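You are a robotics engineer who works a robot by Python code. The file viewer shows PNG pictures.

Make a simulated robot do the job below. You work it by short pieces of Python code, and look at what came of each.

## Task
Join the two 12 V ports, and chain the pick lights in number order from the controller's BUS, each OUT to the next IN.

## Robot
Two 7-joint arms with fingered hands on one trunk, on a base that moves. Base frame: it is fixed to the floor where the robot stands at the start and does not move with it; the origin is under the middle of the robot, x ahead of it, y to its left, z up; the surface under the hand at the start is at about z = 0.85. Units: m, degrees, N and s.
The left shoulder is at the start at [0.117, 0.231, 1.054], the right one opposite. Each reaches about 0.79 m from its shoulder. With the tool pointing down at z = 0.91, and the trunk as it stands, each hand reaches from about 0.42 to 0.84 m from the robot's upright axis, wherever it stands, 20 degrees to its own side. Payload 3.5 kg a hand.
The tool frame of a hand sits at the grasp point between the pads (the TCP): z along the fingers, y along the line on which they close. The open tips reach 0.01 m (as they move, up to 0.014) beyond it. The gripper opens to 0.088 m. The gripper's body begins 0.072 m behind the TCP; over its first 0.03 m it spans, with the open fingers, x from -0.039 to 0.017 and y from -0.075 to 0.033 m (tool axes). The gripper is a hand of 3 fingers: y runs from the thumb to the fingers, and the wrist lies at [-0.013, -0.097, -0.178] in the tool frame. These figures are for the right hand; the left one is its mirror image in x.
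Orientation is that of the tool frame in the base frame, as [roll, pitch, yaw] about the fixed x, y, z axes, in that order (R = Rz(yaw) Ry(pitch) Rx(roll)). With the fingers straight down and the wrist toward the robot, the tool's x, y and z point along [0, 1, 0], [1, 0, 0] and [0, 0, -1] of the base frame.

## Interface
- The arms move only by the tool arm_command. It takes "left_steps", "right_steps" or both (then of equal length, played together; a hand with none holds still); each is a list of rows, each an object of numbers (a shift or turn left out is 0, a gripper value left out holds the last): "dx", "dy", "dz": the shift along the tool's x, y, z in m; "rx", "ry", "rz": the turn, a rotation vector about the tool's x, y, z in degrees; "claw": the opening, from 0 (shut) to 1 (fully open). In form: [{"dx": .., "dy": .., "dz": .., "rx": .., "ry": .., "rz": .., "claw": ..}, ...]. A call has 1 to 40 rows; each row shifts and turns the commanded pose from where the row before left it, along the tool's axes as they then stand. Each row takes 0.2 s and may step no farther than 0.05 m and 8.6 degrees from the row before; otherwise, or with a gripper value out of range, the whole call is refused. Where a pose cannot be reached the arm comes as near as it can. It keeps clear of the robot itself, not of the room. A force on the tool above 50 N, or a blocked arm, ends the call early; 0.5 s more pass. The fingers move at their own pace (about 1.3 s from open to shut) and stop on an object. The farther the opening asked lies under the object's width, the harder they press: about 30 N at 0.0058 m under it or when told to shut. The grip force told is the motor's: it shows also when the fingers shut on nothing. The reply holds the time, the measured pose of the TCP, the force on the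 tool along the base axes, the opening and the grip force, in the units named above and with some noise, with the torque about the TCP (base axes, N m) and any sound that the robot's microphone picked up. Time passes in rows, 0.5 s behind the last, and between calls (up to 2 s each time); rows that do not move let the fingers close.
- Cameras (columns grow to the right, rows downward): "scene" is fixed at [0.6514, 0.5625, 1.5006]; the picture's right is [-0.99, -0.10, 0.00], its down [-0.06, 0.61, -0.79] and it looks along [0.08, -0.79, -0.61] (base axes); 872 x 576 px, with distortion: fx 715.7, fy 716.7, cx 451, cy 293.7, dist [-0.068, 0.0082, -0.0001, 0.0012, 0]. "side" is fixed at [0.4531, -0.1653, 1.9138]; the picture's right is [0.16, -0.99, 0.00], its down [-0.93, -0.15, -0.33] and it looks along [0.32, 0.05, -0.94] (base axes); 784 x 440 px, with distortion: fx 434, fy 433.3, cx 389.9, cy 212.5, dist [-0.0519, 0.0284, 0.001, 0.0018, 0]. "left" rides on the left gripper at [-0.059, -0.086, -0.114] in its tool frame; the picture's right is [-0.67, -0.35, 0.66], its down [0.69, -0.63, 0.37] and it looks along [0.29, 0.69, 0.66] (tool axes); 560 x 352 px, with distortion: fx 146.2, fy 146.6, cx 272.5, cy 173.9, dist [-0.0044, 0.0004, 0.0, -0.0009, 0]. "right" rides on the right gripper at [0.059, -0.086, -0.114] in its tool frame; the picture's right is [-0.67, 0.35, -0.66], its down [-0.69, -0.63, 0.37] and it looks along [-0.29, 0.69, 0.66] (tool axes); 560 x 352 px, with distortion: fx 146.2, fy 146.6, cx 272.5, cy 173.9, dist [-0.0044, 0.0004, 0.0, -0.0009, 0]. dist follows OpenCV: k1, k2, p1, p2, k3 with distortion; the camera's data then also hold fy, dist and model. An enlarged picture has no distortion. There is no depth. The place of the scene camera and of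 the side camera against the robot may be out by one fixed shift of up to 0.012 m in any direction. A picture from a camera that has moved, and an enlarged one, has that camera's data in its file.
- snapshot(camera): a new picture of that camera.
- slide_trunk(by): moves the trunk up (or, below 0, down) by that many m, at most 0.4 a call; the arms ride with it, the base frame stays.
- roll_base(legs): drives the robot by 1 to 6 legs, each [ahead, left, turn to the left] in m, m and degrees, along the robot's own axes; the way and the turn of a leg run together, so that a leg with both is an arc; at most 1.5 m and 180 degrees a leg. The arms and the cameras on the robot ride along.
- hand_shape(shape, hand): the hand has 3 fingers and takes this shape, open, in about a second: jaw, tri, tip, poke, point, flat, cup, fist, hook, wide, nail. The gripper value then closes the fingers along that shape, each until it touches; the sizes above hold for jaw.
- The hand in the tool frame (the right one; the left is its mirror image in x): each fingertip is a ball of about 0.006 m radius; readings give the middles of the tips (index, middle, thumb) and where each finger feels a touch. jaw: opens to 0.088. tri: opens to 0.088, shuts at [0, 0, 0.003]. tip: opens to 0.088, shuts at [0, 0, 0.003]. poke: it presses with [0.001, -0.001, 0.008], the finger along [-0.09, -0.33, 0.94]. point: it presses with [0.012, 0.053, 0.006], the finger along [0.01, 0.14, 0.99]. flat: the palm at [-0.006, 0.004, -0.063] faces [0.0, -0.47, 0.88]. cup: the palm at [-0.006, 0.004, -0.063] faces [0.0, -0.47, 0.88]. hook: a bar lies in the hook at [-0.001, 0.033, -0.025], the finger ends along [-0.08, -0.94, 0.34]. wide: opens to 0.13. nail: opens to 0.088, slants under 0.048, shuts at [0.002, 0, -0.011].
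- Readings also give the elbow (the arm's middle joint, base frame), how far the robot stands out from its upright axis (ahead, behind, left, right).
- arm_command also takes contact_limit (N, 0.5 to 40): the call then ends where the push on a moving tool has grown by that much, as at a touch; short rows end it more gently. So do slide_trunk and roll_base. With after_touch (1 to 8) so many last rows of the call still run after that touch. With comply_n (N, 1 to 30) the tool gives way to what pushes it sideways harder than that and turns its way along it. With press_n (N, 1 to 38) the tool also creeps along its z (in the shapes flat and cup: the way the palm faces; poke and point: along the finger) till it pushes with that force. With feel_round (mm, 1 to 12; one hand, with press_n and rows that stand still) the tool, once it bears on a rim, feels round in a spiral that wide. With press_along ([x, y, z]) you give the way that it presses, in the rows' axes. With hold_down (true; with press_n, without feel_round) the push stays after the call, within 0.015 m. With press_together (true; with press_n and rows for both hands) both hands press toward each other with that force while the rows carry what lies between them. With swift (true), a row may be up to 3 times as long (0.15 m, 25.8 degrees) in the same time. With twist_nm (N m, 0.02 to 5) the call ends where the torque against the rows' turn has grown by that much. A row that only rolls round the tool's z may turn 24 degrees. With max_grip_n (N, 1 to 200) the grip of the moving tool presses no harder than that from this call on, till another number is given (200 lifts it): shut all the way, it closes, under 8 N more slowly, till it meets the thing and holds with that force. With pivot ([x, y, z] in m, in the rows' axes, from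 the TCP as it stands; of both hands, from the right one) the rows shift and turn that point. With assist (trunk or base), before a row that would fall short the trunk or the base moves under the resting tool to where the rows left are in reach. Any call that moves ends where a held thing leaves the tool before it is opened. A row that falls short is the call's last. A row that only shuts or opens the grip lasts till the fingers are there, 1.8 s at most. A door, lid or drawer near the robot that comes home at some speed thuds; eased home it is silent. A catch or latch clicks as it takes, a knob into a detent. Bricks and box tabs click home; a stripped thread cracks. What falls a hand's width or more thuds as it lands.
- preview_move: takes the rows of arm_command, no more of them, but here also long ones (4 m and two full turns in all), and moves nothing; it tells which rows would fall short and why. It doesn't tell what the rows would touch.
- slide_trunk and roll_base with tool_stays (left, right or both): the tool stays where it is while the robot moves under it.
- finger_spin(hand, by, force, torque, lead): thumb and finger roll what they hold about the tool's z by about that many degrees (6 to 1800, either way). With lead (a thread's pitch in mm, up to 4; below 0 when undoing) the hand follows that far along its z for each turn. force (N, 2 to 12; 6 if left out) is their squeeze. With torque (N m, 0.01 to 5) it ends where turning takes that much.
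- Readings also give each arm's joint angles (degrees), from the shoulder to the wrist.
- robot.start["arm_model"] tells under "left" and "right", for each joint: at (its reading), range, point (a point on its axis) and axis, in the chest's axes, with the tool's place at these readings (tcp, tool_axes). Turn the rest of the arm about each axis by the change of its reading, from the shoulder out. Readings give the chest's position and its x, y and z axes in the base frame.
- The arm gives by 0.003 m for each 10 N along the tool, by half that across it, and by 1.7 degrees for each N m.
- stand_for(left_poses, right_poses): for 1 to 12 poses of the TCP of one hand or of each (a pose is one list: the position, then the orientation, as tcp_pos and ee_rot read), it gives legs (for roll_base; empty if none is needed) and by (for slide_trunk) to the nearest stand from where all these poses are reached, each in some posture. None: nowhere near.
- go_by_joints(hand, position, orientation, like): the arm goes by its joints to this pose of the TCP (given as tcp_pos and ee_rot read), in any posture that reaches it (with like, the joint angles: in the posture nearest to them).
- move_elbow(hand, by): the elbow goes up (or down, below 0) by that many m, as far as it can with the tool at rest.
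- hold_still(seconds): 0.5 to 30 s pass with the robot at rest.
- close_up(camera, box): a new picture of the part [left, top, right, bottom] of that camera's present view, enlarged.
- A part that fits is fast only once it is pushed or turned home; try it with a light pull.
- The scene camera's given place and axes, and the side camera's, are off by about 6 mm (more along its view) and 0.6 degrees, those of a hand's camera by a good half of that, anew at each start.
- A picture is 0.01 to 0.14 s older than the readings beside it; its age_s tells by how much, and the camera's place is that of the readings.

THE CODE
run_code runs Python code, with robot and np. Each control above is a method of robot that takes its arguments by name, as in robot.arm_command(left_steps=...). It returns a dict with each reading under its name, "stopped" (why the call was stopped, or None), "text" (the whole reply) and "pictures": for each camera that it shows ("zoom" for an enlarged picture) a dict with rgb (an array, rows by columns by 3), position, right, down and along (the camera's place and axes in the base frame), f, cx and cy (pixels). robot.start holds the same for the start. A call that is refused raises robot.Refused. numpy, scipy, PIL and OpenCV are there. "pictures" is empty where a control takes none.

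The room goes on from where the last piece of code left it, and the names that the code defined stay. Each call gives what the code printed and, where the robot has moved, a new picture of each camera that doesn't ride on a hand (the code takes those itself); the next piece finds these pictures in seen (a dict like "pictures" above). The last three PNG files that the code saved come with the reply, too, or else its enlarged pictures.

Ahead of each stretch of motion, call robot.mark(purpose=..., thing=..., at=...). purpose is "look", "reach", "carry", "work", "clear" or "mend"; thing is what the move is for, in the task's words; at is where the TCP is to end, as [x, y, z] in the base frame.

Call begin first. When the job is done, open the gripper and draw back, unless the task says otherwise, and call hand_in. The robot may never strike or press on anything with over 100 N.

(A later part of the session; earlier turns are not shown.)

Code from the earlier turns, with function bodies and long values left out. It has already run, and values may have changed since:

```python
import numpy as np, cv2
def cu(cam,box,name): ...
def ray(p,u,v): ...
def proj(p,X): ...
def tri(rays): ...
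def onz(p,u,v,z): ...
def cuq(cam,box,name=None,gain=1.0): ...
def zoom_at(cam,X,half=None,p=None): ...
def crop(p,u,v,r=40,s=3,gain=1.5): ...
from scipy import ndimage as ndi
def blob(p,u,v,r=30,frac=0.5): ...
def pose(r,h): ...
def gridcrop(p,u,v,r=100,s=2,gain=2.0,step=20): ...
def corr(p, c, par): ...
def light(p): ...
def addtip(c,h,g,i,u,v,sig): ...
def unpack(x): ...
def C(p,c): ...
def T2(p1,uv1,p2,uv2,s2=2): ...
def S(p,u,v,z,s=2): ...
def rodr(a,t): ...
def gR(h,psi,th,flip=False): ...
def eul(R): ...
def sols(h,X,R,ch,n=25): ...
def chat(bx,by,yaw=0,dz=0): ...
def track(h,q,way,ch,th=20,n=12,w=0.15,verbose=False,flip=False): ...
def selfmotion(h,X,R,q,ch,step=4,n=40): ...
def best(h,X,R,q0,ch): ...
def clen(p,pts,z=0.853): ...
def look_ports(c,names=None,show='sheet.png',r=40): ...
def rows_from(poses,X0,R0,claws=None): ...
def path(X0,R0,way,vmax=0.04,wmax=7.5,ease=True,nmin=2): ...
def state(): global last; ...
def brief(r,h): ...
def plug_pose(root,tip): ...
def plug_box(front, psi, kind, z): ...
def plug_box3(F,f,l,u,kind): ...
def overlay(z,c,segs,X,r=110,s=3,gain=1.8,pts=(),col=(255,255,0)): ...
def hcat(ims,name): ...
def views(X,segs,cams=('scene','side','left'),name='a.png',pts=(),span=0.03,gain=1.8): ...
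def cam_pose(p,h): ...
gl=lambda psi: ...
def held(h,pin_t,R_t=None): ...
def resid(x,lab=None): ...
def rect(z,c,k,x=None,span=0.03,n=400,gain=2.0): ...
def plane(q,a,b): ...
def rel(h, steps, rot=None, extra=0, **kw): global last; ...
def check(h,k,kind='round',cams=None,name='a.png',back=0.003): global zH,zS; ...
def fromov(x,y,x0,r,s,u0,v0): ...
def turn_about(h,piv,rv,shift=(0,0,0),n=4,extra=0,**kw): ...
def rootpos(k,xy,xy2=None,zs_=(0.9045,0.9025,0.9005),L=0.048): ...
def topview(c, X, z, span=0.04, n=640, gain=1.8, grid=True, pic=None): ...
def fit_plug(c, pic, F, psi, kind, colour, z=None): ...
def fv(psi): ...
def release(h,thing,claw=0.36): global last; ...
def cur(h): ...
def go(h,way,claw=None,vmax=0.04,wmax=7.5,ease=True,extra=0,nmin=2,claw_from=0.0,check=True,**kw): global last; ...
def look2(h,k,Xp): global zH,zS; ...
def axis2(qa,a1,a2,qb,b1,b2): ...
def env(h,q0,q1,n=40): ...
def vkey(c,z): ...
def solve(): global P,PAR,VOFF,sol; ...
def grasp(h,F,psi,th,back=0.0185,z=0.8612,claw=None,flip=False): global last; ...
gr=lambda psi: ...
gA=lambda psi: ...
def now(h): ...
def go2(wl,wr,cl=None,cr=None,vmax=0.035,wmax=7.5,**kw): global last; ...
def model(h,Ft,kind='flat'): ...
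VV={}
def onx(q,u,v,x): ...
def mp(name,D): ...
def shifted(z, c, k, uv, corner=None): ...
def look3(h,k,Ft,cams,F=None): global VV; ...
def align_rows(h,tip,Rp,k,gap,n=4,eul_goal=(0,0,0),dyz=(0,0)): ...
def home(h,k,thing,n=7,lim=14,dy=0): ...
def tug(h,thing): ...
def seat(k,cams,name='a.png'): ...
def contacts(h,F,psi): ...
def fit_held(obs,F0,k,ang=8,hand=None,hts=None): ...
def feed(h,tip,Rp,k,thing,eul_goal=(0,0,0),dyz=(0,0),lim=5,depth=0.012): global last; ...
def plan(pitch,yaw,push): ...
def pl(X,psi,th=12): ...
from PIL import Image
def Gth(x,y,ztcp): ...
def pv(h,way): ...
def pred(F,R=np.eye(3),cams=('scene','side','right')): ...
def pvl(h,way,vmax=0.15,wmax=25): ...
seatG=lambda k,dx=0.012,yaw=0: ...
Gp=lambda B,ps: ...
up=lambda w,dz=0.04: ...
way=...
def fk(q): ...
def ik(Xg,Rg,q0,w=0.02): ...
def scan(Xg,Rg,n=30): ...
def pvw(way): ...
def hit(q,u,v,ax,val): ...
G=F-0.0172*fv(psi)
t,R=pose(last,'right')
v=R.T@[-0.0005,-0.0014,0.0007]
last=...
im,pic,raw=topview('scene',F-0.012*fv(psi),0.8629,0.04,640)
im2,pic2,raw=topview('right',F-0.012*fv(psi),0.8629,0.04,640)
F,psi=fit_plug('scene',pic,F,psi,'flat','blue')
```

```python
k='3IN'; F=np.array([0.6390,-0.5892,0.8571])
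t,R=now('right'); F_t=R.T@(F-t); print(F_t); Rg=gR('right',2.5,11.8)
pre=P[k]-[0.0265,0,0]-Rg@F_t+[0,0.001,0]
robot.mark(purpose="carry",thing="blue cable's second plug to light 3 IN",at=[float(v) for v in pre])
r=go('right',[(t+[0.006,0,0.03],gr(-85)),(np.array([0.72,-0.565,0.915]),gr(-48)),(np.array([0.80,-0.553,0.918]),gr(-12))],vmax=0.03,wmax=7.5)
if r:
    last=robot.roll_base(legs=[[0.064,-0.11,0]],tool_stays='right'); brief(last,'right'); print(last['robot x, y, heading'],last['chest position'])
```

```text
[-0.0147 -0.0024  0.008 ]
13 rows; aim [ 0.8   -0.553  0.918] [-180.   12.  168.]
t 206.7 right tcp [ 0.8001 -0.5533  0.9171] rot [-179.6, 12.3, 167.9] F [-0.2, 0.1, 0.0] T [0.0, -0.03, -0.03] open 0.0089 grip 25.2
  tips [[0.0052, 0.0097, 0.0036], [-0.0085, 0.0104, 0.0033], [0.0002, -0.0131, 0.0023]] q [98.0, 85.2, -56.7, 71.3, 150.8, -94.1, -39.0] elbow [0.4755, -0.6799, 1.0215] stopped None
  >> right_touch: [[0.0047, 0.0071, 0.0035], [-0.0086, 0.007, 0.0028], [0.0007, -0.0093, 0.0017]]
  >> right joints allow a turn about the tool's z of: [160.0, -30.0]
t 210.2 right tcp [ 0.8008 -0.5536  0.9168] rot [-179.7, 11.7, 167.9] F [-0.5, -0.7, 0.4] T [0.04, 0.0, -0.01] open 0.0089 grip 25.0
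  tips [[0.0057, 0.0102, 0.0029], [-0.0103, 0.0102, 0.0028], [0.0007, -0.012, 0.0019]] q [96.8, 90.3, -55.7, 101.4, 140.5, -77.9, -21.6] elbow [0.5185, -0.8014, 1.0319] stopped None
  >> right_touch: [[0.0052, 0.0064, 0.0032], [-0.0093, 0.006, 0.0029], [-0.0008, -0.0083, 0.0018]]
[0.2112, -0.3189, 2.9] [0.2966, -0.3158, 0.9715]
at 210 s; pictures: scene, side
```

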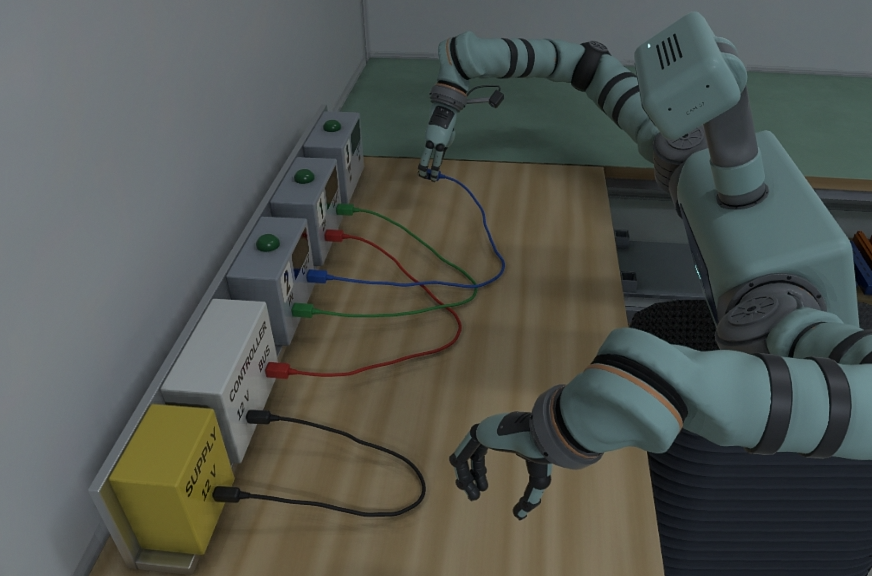

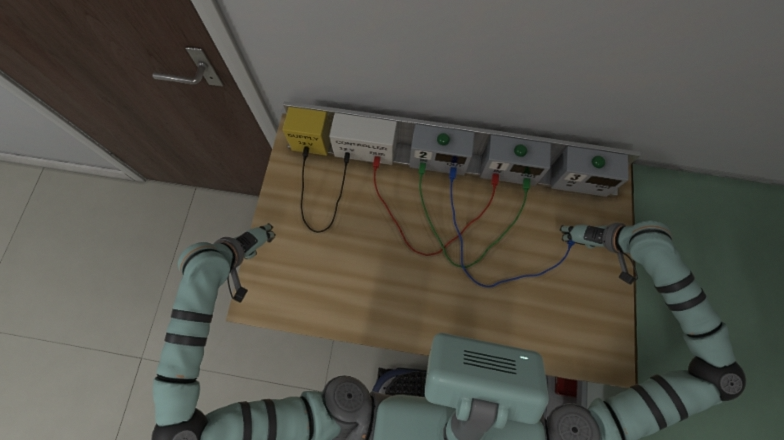

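```python
z=robot.close_up(camera='side',box=[400,115,640,210])['pictures']['zoom']; Image.fromarray(np.clip(z['rgb']*1.8,0,255).astype(np.uint8)).save('c.png'); print(proj(C(z,'side'),P['3IN']))
r=go('right',[(pre+[-0.04,-0.002,0.003],gR('right',-2,11.8)),(pre,Rg)],vmax=0.025,wmax=6)
Fm=look3('right',k,F_t,('scene','side'))
pred(Fm)
hcat([gridcrop(VV['scene'],430,325,50,8,2.4,10),gridcrop(VV['side'],383,295,33,12,2.2,10)],'a.png')
hcat([gridcrop(VV['right'],215,75,57,7,2.4,10),gridcrop(VV['right'],295,220,50,8,2.4,10)],'b.png')
```

```text
[[547.903  296.1726]]
6 rows; aim [ 0.9064 -0.5446  0.9075] [-180.    11.8 -177.5]
t 211.9 right tcp [ 0.9052 -0.5441  0.9089] rot [179.8, 11.9, -177.8] F [-0.7, 0.1, 0.1] T [-0.01, -0.03, -0.03] open 0.0088 grip 25.2
  tips [[0.0057, 0.0102, 0.0029], [-0.0097, 0.0103, 0.0038], [0.0007, -0.012, 0.0019]] q [102.6, 66.1, -55.8, 61.4, 149.0, -99.7, -41.5] elbow [0.6121, -0.7179, 1.0084] stopped None
  >> right_touch: [[0.006, 0.0065, 0.0035], [-0.0103, 0.0066, 0.0036], [0.0001, -0.0082, 0.0014]]
  >> right joints allow a turn about the tool's z of: [170.0, -40.0]
scene px/mm 3.37 port [[390.6248 331.6048]]
side px/mm 2.34 port [[386.2059 182.1154]]
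right [[315.6724 229.0227]]
scene {'ctl': (436.3, 330.1), 'ctr': (444.2, 311.5), 'cbl': (438.5, 352.7), 'cbr': (446.3, 334.0), 'ftl': (472.6, 327.6), 'ftr': (482.2, 304.4), 'fbl': (475.8, 363.0), 'fbr': (485.3, 339.7), 'rtl': (561.5, 331.3), 'rtr': (570.3, 308.0), 'rbl': (564.3, 366.8), 'rbr': (573.0, 343.4), 'root': (602.5, 338.8)}
side {'ctl': (373.2, 208.7), 'ctr': (400.7, 212.8), 'cbl': (366.4, 215.3), 'cbr': (393.7, 219.4), 'ftl': (371.0, 230.8), 'ftr': (405.5, 236.0), 'fbl': (360.3, 240.9), 'fbr': (394.5, 246.0), 'rtl': (369.3, 288.8), 'rtr': (404.1, 294.0), 'rbl': (358.6, 298.4), 'rbr': (392.9, 303.5), 'root': (380.5, 319.4)}
right {'ctl': (310.4, 163.3), 'ctr': (293.4, 201.9), 'cbl': (286.5, 165.7), 'cbr': (268.7, 203.3), 'ftl': (296.1, 125.7), 'ftr': (273.1, 173.3), 'fbl': (258.8, 131.0), 'fbr': (234.3, 176.9), 'rtl': (236.7, 42.7), 'rtr': (207.6, 87.5), 'rbl': (199.6, 51.9), 'rbr': (169.2, 95.3), 'root': (176.2, 32.7)}
at 212 s; pictures: scene, side, c.png, a.png, b.png
```

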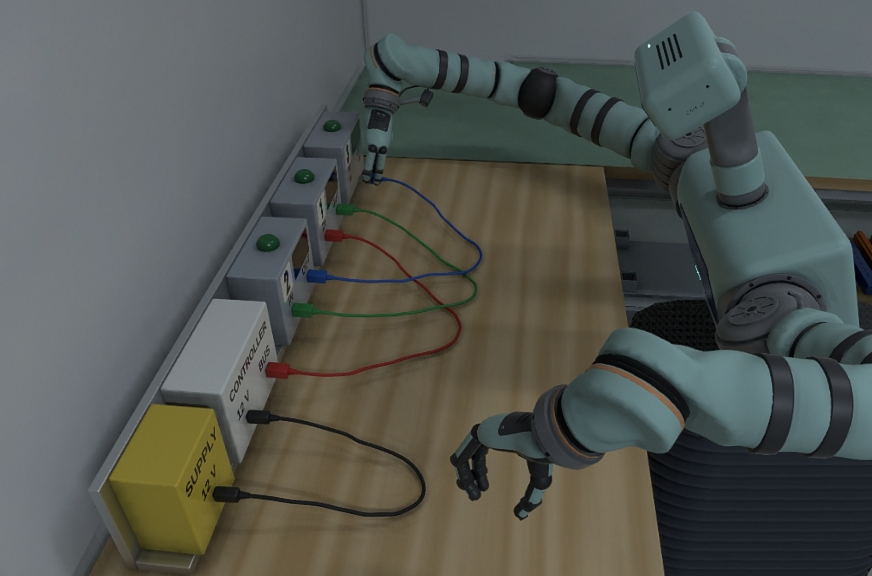

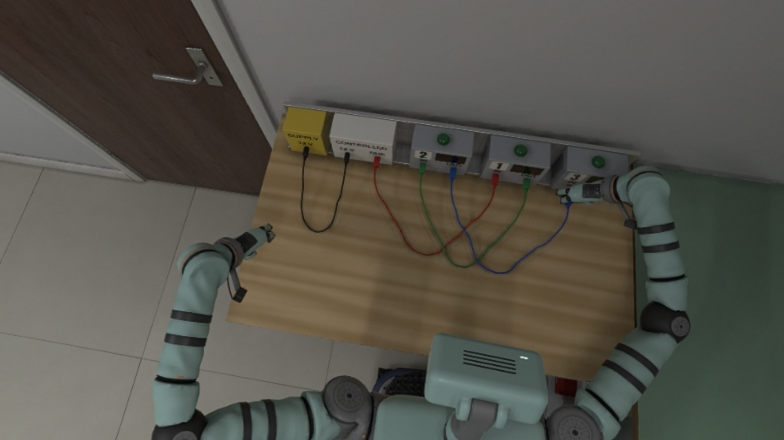

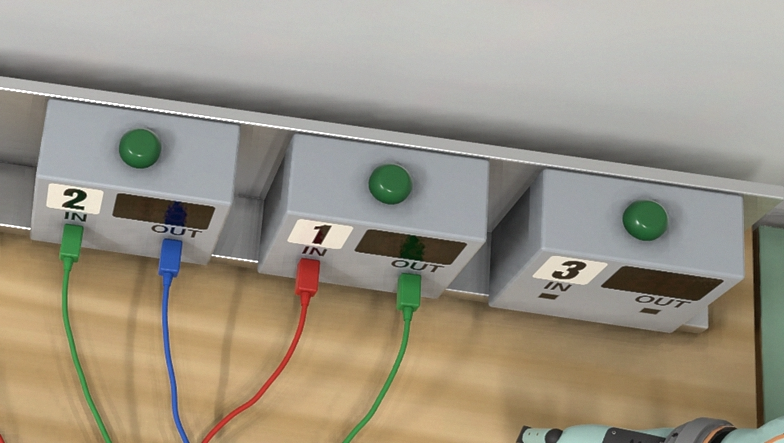

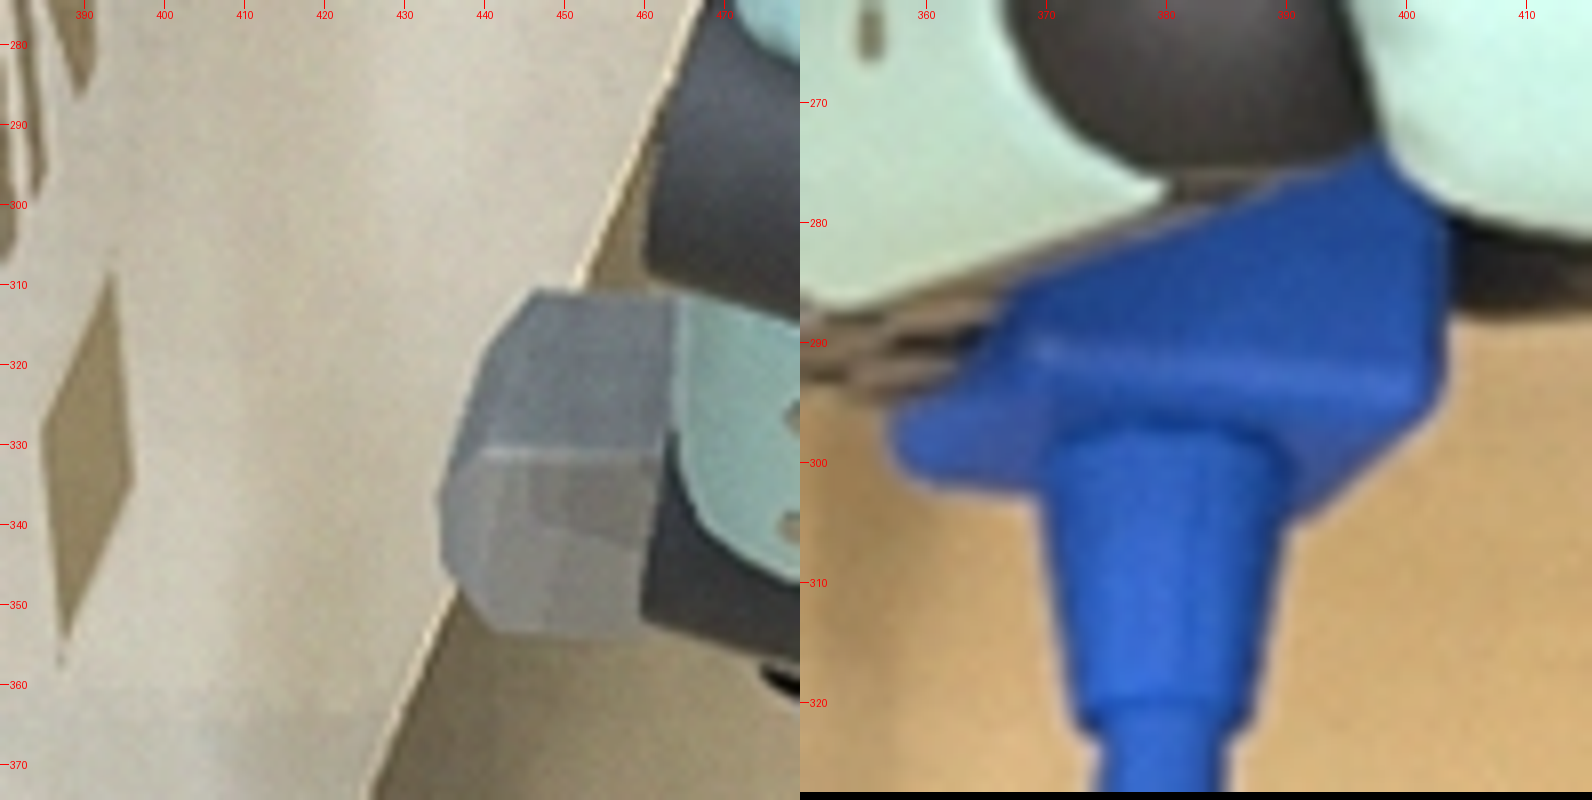

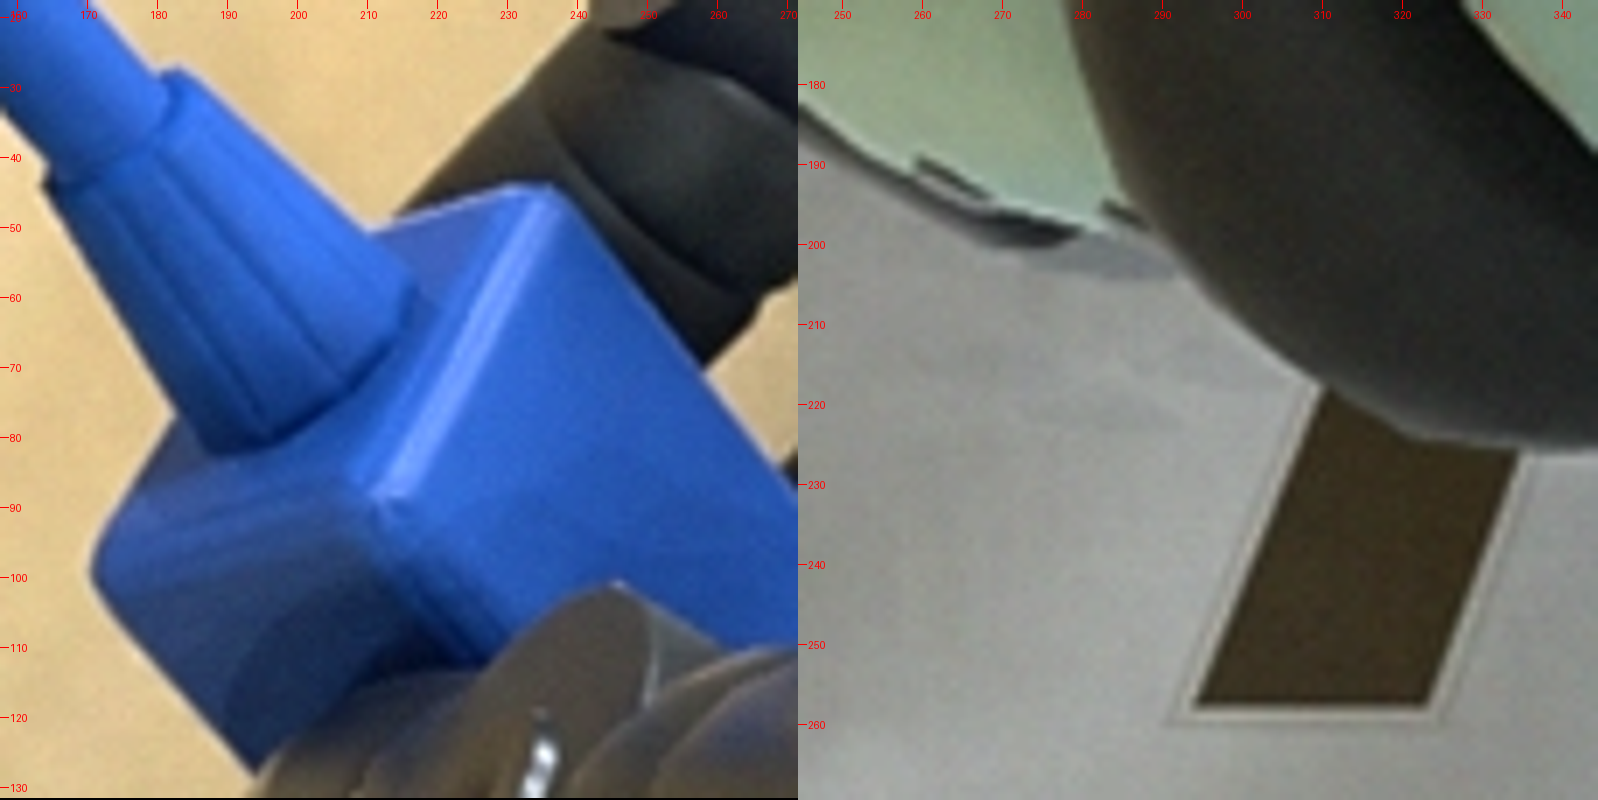

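```python
qs=shifted(VV['scene'],'scene',k,(390.3,331.3)); qh=shifted(VV['right'],'right',k,(293.8,257.7),'br'); qd=C(VV['side'],'side')
obs=[(qs,.0003,dict(ctl=(439.3,331),ctr=(446.3,310.3),cbl=(441.3,353.5))),
     (qh,.0005,dict(rtl=(235.5,43.7),rtr=(212,89.5),rbr=(170.3,100),root=(173.2,35.5),cbr=(272.5,202))),
     (qd,.0005,dict(rtl=(368,289.7),rtr=(402.7,294),rbl=(357,299.7),rbr=(391.5,304.7),root=(379.5,321.7)))]
Fh,Rp,tip,D=fit_held(obs,Fm,k,hand='right')
Fh3,Rp3,tip3,D=fit_held(obs,Fm,k)
```

```text
scene shift mm [-0.1  0.  -0.1]
right shift mm [-1.   1.1 -0.3]
roll,pitch(down),yaw [-2.1 -0.9  1.2] +- [1.6 0.7 0.7] port - tip end mm [15.5 -2.7 -2. ] +- [0.2 0.3 0.2] chi2 4.9 25
[-0.2 -0.1 -0.2  0.6 -0.2 -0.3  0.2 -0.1 -0.6 -0.2  0.1 -0.4  0.6 -0.2  0.2  0.5 -0.4  0.8 -0.1  0.7  0.4  0.4  0.6 -0.1  0.1 -0.1  0.  -0.5]
tips in plug frame [[-20.2, 11.0, 1.0], [-5.0, 11.3, 3.1], [-15.1, -11.1, 2.0]]
roll,pitch(down),yaw [-2.1 -0.9  1.3] +- [1.6 0.7 0.7] port - tip end mm [15.5 -2.7 -2. ] +- [0.2 0.3 0.2] chi2 4.6 23
[-0.2 -0.1 -0.2  0.6 -0.2 -0.3  0.3 -0.2 -0.6 -0.2  0.1 -0.4  0.6 -0.2  0.2  0.4 -0.4  0.8 -0.1  0.7  0.4  0.4  0.6 -0.1  0.1 -0.1]
at 212 s; pictures: none, as the robot has not moved
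```

```python
feed('right',tip,Rp,k,"blue cable's second plug into light 3 IN")
seat(k,('scene','side','right'))
```

```text
t 214.8 right tcp [ 0.9296 -0.5467  0.9057] rot [177.9, 11.2, -179.2] F [-1.7, -0.6, -0.2] T [-0.01, 0.0, -0.03] open 0.0087 grip 24.6
  tips [[0.0066, 0.0103, 0.0033], [-0.0076, 0.0117, 0.0027], [0.0014, -0.0119, 0.0025]] q [103.2, 59.4, -51.4, 48.8, 147.5, -105.2, -42.7] elbow [0.6311, -0.6903, 1.0055] stopped stopped in row 12 (right hand): the force on the tool changed by as much as was asked; the commanded pose now lies on the row's line, as far along as the tool got
  >> right_touch: [[0.0071, 0.007, 0.0027], [-0.0081, 0.0071, 0.0034], [0.0011, -0.0089, 0.0019]]
  >> right joints allow a turn about the tool's z of: [200.0, -10.0]
  >> stopped in row 12 (right hand): the force on the tool changed by as much as was asked; the commanded pose now lies on the row's line, as far along as the tool got
moved [ 0.0245 -0.0024 -0.0025] depth by the hand 0.008967830232075036
at 215 s; pictures: scene, side, a.png
```

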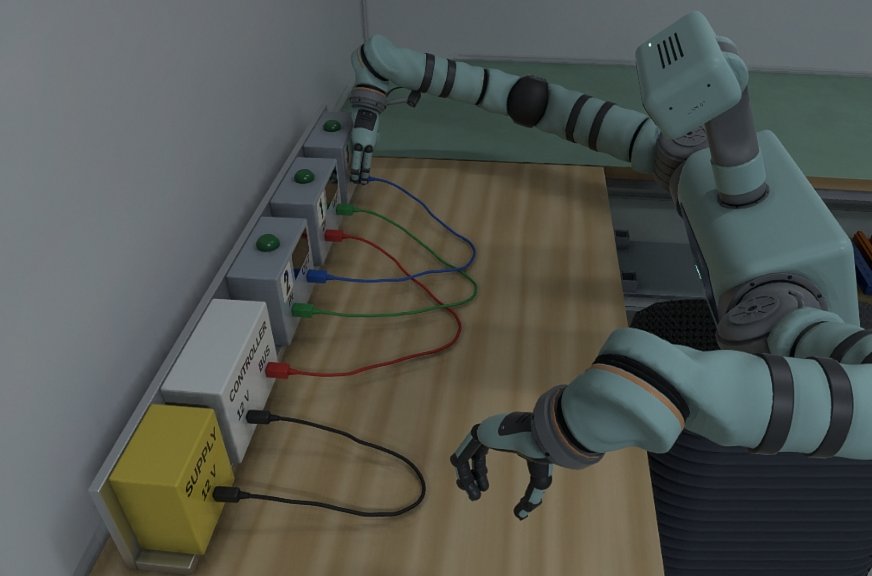

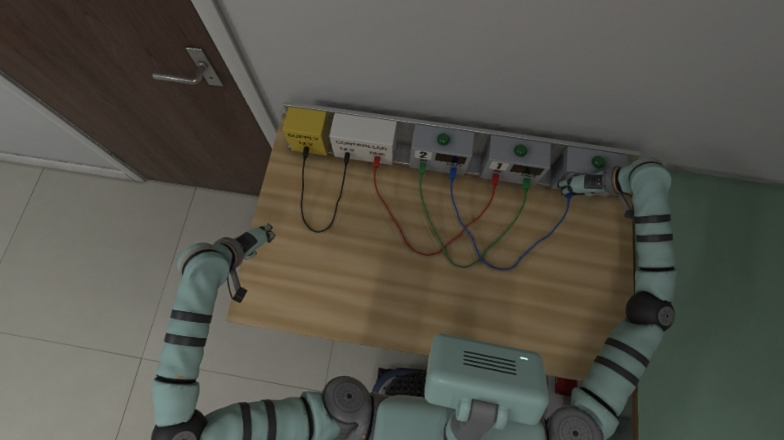

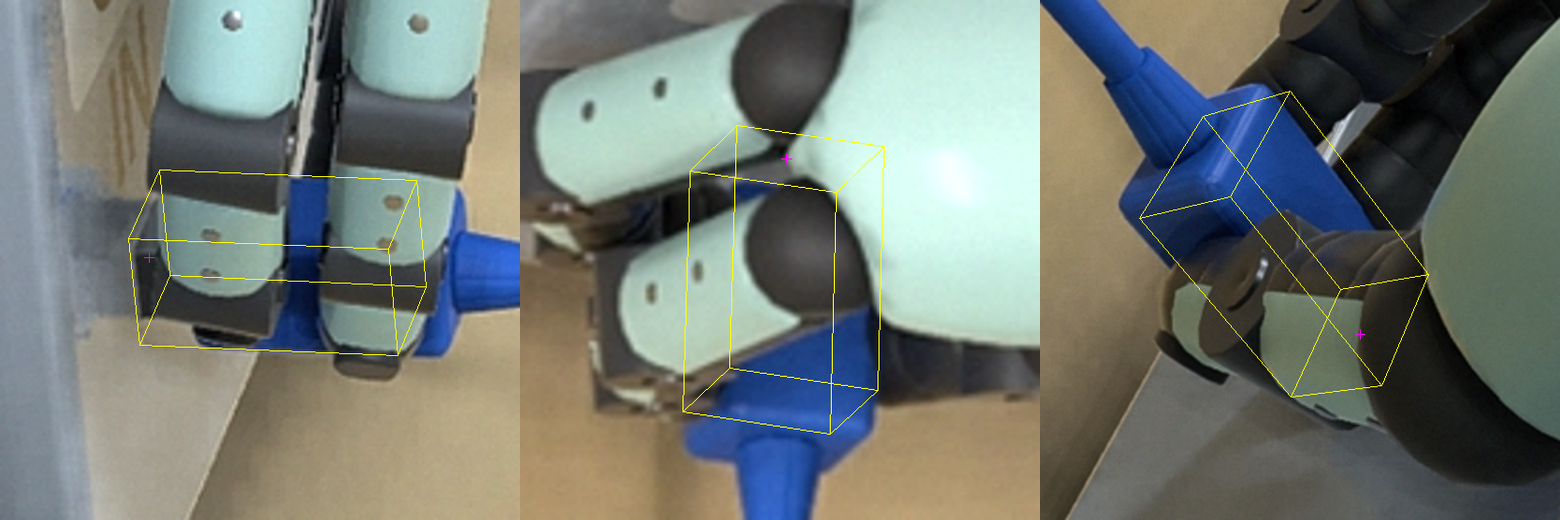

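```python
ok=home('right',k,"blue plug",n=7,lim=25); print(ok)
seat(k,('scene','side','right'))
```

```text
t 216.6 right tcp [ 0.9374 -0.5453  0.9068] rot [178.0, 10.8, -178.8] F [-24.1, 0.6, -1.2] T [0.01, 0.11, 0.13] open 0.0089 grip 24.7
  tips [[0.0065, 0.01, 0.0044], [-0.0072, 0.0104, 0.003], [0.004, -0.0121, 0.0015]] q [103.9, 53.3, -46.3, 38.4, 144.3, -111.1, -44.3] elbow [0.6395, -0.665, 1.0002] stopped None
  >> right_touch: [[0.0084, 0.0084, 0.0036], [-0.0092, 0.0076, 0.0061], [0.0047, -0.0083, 0.0021]]
  >> right joints allow a turn about the tool's z of: [200.0, 0.0]
  >> heard: snap
moved [0.0081 0.0016 0.0006]
True
at 217 s; pictures: scene, side, a.png
```

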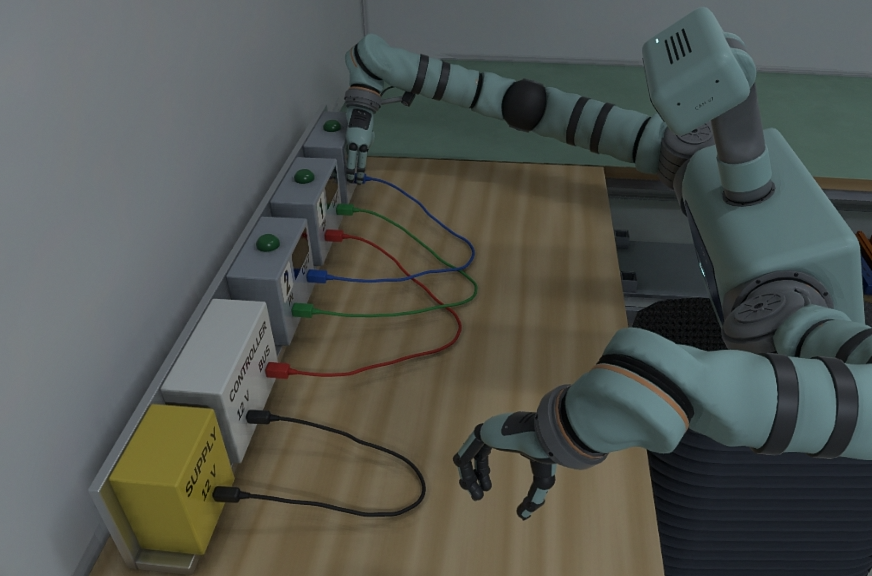

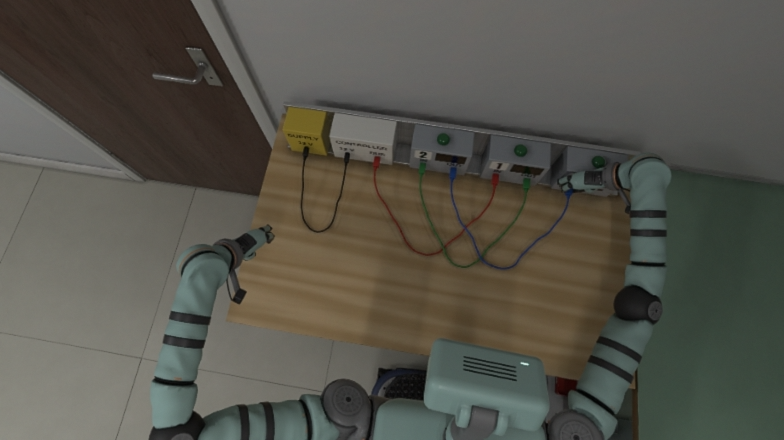

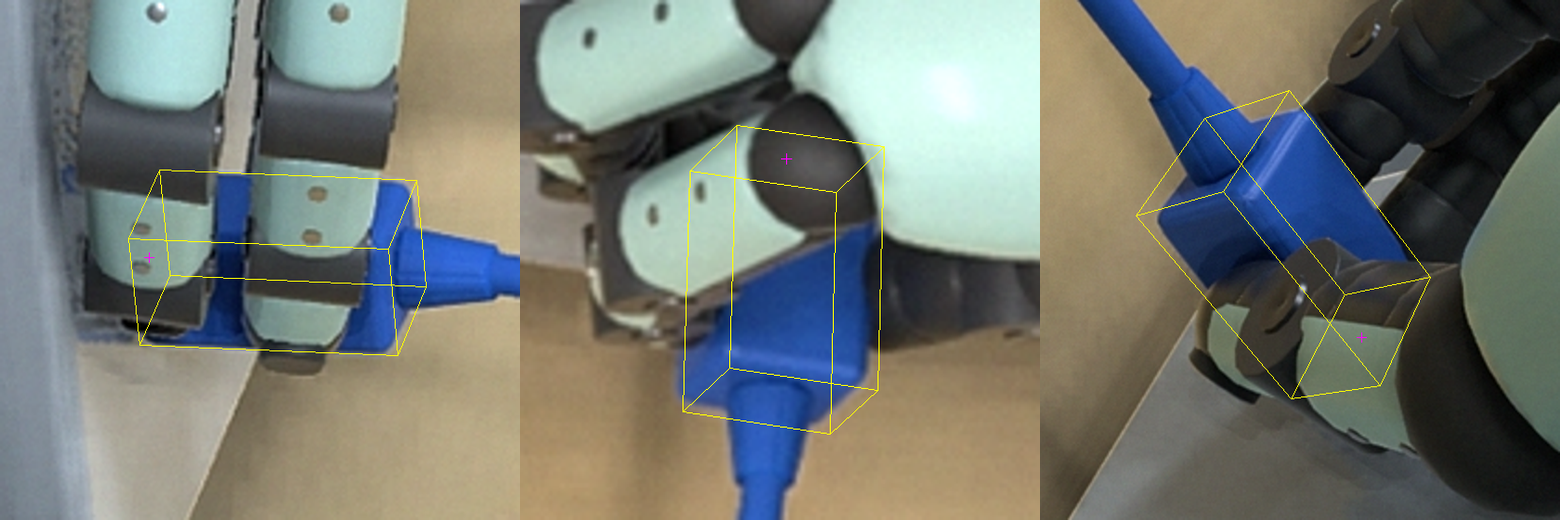

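```python
t,_=pose(last,'right'); d=0.0104
robot.mark(purpose="work",thing="light pull on blue plug in light 3 IN",at=[float(v) for v in t-[0.004,0,0]])
rel('right',[[-d*0.4,0,0],[-d*0.4,0,0],[-d*0.2,0,0]],extra=2)
if last['right_mean force'][0]>1.0:
    t,R=pose(last,'right'); E=np.array([0.76,-0.56,1.02])
    robot.mark(purpose="clear",thing="blue plug in light 3 IN",at=[float(v) for v in E])
    last=robot.arm_command(right_steps=[dict(claw=0.36)]); brief(last,'right')
    go('right',[(t+[-0.016,0,0.035],R),(E,gr(-10))],claw=1.0,claw_from=0.35,vmax=0.035)
```

```text
t 217.6 right tcp [ 0.9354 -0.5461  0.9067] rot [178.0, 11.0, -179.2] F [3.8, -1.0, 1.5] T [-0.01, -0.02, -0.06] open 0.0089 grip 25.0
  tips [[0.0065, 0.01, 0.0044], [-0.0076, 0.0098, 0.0031], [0.0015, -0.013, 0.0023]] q [101.8, 56.3, -45.6, 45.2, 144.0, -108.8, -42.1] elbow [0.6372, -0.6809, 1.0007] stopped None
  >> left_mean force: [0.04, 0.25, -0.05]
  >> right_mean force: [3.16, -1.26, 1.38]
  >> right_touch: [[0.0063, 0.008, 0.0036], [-0.0076, 0.007, 0.0017], [0.0011, -0.0094, 0.0017]]
  >> right joints allow a turn about the tool's z of: [200.0, -10.0]
t 219.4 right tcp [ 0.9338 -0.5462  0.9072] rot [178.0, 10.9, -179.1] F [0.2, 0.9, 0.2] T [-0.01, -0.01, 0.0] open 0.0312 grip 0.0
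  tips [[0.0047, 0.022, 0.004], [-0.0087, 0.0211, 0.0034], [-0.0005, -0.0218, 0.0025]] q [101.7, 56.3, -45.6, 45.3, 144.1, -108.8, -42.0] elbow [0.6372, -0.6809, 1.0007] stopped None
  >> left_mean force: [0.46, 0.03, -0.34]
  >> right_mean force: [1.45, -0.13, 0.24]
  >> right joints allow a turn about the tool's z of: [200.0, -10.0]
8 rows; aim [ 0.76 -0.56  1.02] [180.  12. 170.]
t 221.4 right tcp [ 0.7586 -0.5601  1.0183] rot [179.9, 12.1, 170.0] F [-0.1, -0.5, -0.1] T [0.02, -0.01, 0.03] open 0.0797 grip 0.0
  tips [[0.0046, 0.0504, 0.002], [-0.0088, 0.0501, 0.0032], [-0.0001, -0.0509, 0.0013]] q [98.6, 90.3, -39.3, 99.0, 152.2, -99.6, -7.7] elbow [0.5174, -0.7987, 1.0504] stopped None
  >> right joints allow a turn about the tool's z of: [130.0, -20.0]
at 222 s; pictures: scene, side
```

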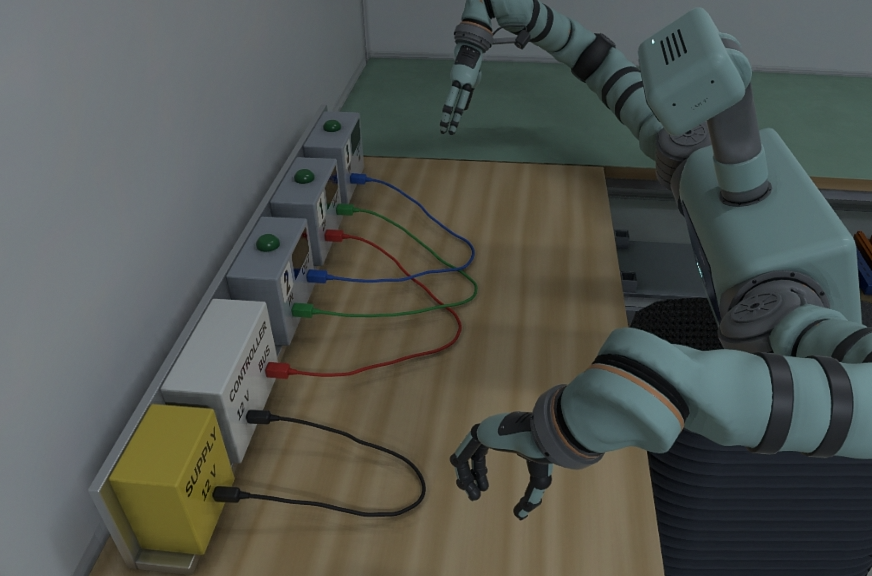

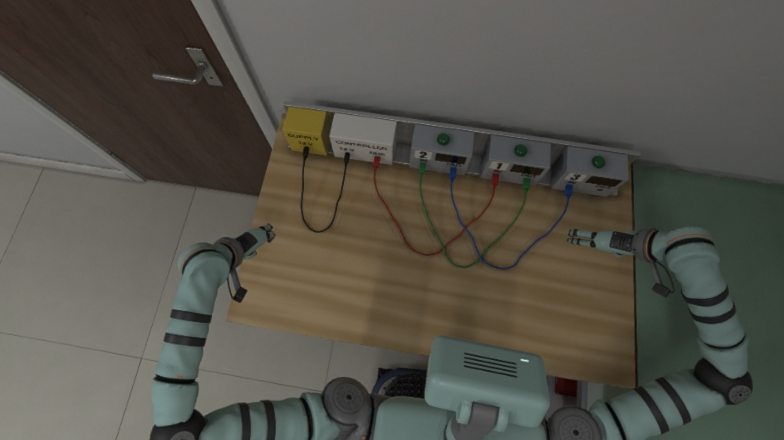

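```python
keys=['S12','C12','BUS','1IN','1OUT','2IN','2OUT','3IN']; cols=['black','black','red','red','green','green','blue','blue']
rowsI=[]
for c in ('scene','side'):
    ims=[]
    for kk in keys:
        z=zoom_at(c,P[kk]-[0.01,0,0]); q=C(z,c); ppm=q['f']/((P[kk]-q['position'])@q['along'])
        ims.append(np.array(overlay(z,c,[],P[kk]-[0.008,0,0],int(0.024*ppm),4,2.3).resize((390,390),Image.LANCZOS).convert('RGB')))
    Image.fromarray(np.vstack([np.hstack(ims[:4]),np.hstack(ims[4:])])).save(('a' if c=='scene' else 'b')+'.png')
for kk,col in zip(keys,cols):
    out=[]
    for c in ('scene','side'):
        z=zoom_at(c,P[kk]-[0.012,0,0]); f_,p_=fit_plug(c,z,P[kk]-[0.001,0,0],0,'round' if col=='black' else 'flat',col,z=P[kk][2]); out.append((((P[kk]-f_)*1000).round(2)[:2].tolist(),round(float(p_),1)))
    print(kk,out)
z=robot.close_up(camera='side',box=[270,90,640,298])['pictures']['zoom']; Image.fromarray(np.clip(z['rgb']*1.7,0,255).astype(np.uint8)).resize((1400,786),Image.LANCZOS).save('c.png')
print(last['left_tcp_pos'],last['left_opening'],last['left_wrist_force'])
```

```text
S12 [([0.18, 0.35], 1.9), ([0.36, 0.23], 3.3)]
C12 [([0.36, 0.31], 1.0), ([0.52, 0.17], 3.3)]
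BUS [([0.44, -0.27], -1.7), ([0.41, -0.42], 0.7)]
1IN [([0.3, -0.34], -1.2), ([0.17, -0.06], -0.6)]
1OUT [([0.32, 0.09], 0.8), ([0.28, 0.14], 0.6)]
2IN [([0.24, -0.3], -1.3), ([0.18, -0.22], -0.1)]
2OUT [([0.73, -0.44], -1.7), ([0.58, -0.23], 0.3)]
3IN [([0.43, -0.68], -3.3), ([0.37, -0.21], -2.1)]
[0.6512, 0.1697, 0.9747] 0.0319 [-0.2, 0.1, 0.0]
at 258 s; pictures: a.png, b.png, c.png
```

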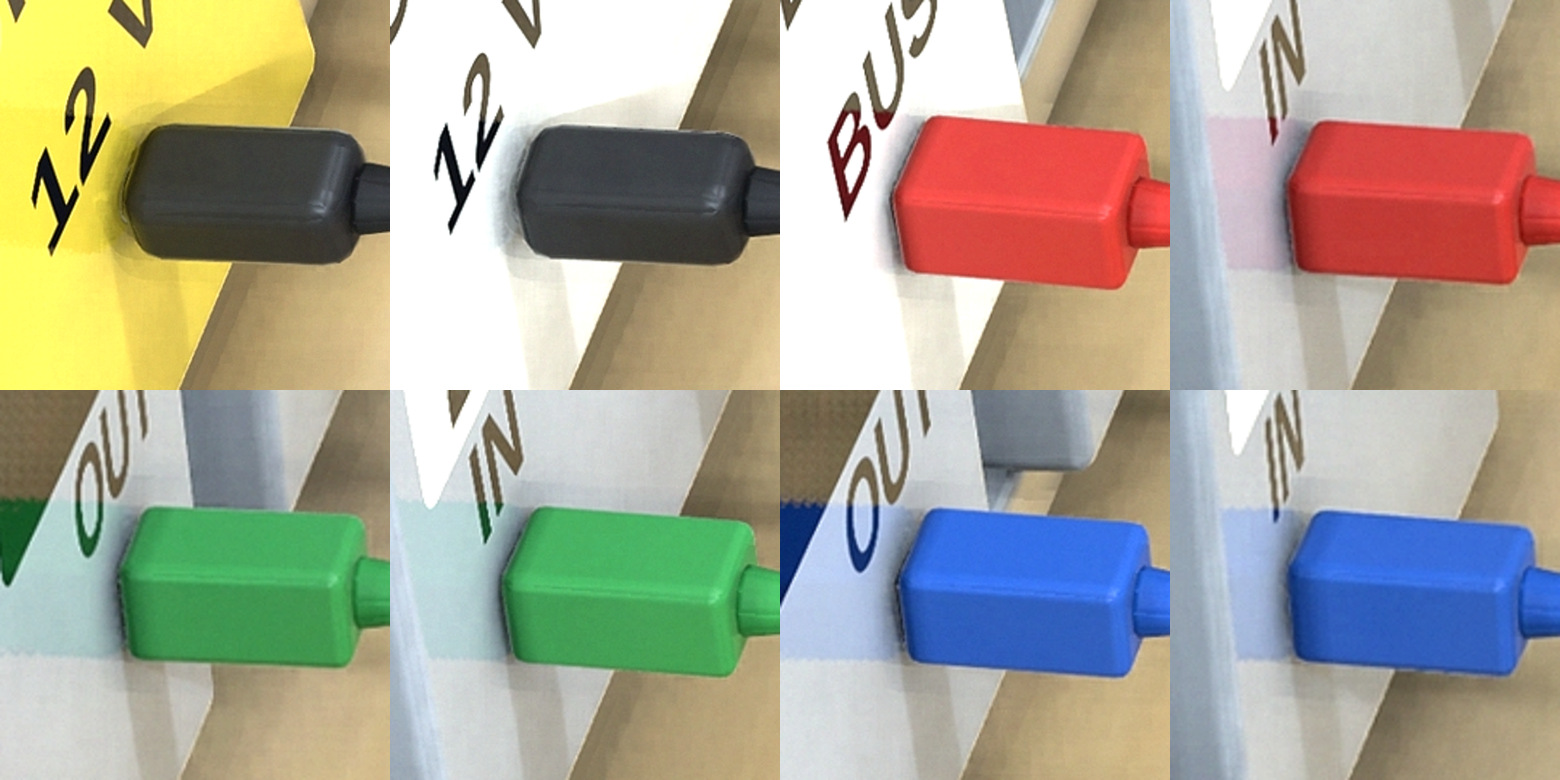

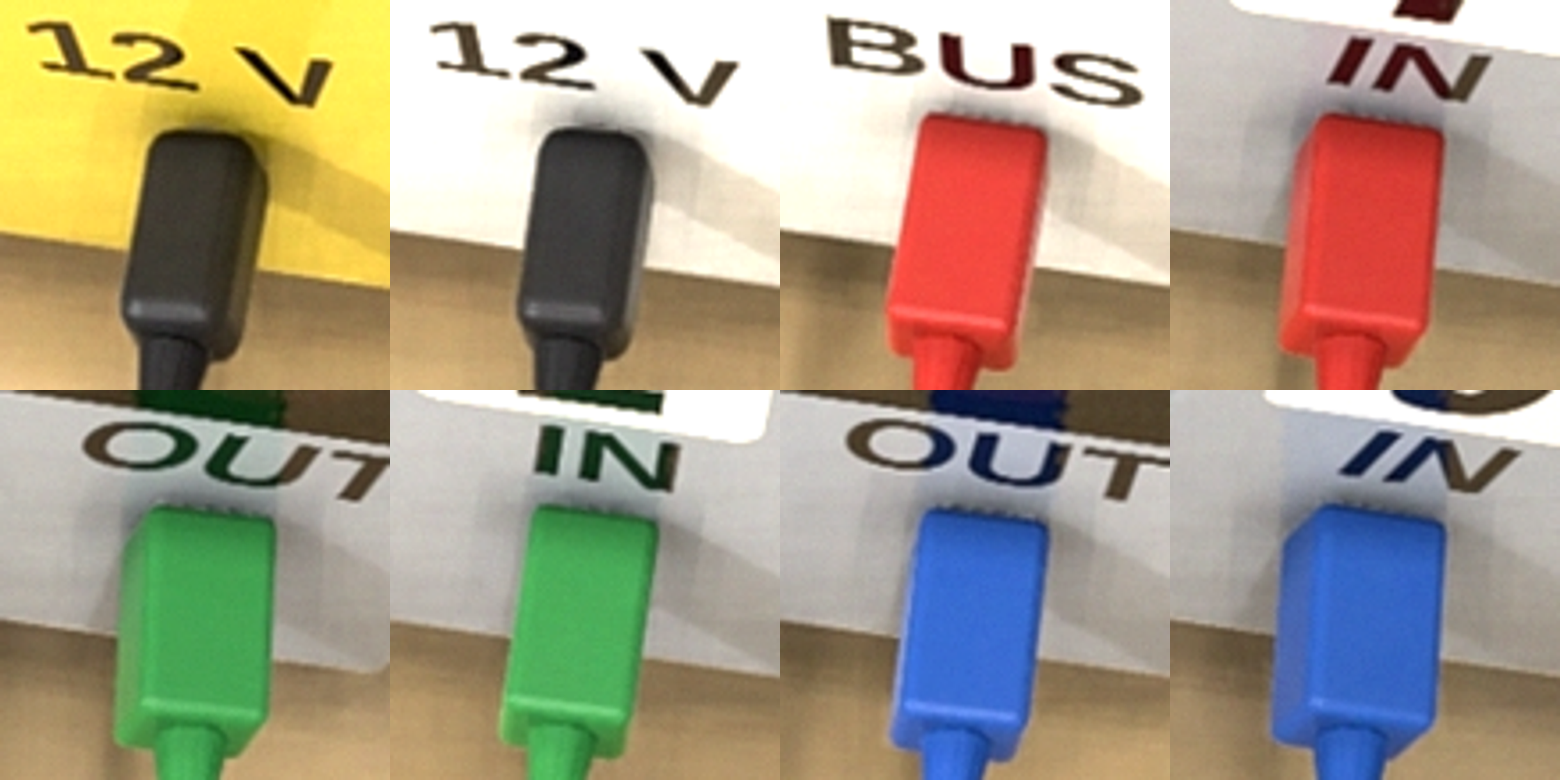

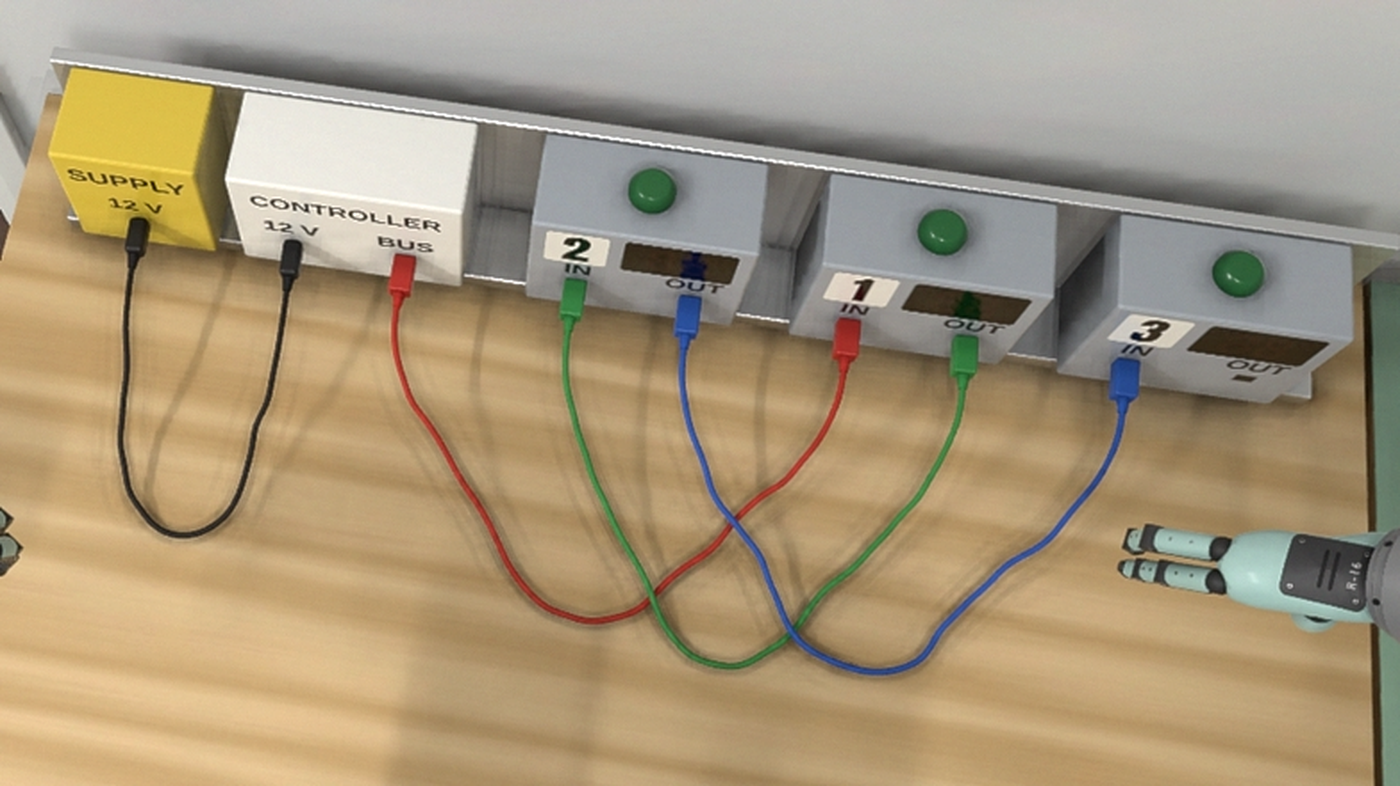

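```python
a=robot.snapshot(camera='scene')['pictures']['scene']['rgb'].astype(float)
last=robot.hold_still(seconds=2); brief(last,'right')
b=robot.snapshot(camera='scene')['pictures']['scene']['rgb'].astype(float)
dd=ndi.gaussian_filter(np.abs(a-b).mean(2),1); print(dd.max(),np.unravel_index(dd.argmax(),dd.shape))
Image.fromarray(np.clip(dd*12,0,255).astype(np.uint8)).save('a.png')
for kk,col in zip(keys,cols):
    z=zoom_at('scene',P[kk]-[0.012,0,0]); f_,p_=fit_plug('scene',z,P[kk]-[0.001,0,0],0,'round' if col=='black' else 'flat',col,z=P[kk][2]); print(kk,((P[kk]-f_)*1000).round(2)[:2],round(float(p_),1))
```

```text
t 262.5 right tcp [ 0.7589 -0.56    1.0183] rot [179.9, 12.0, 170.0] F [-0.2, -0.1, 0.3] T [0.02, 0.0, 0.03] open 0.0797 grip 0.1
  tips [[0.0046, 0.0504, 0.002], [-0.0088, 0.0501, 0.0032], [-0.0001, -0.0509, 0.0013]] q [98.6, 90.2, -39.4, 98.9, 152.3, -99.7, -7.7] elbow [0.5174, -0.7987, 1.0504] stopped None
  >> left_mean force: [0.01, -0.25, -0.01]
  >> right_mean force: [-0.23, -0.08, -0.01]
6.366085112016124 (np.int64(338), np.int64(661))
S12 [0.22 0.36] 1.9
C12 [0.36 0.31] 1.0
BUS [ 0.44 -0.26] -1.7
1IN [ 0.3  -0.32] -1.3
1OUT [0.32 0.05] 0.9
2IN [ 0.23 -0.3 ] -1.3
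2OUT [ 0.73 -0.43] -1.7
3IN [ 0.43 -0.69] -3.3
at 272 s; pictures: scene, side, a.png
```

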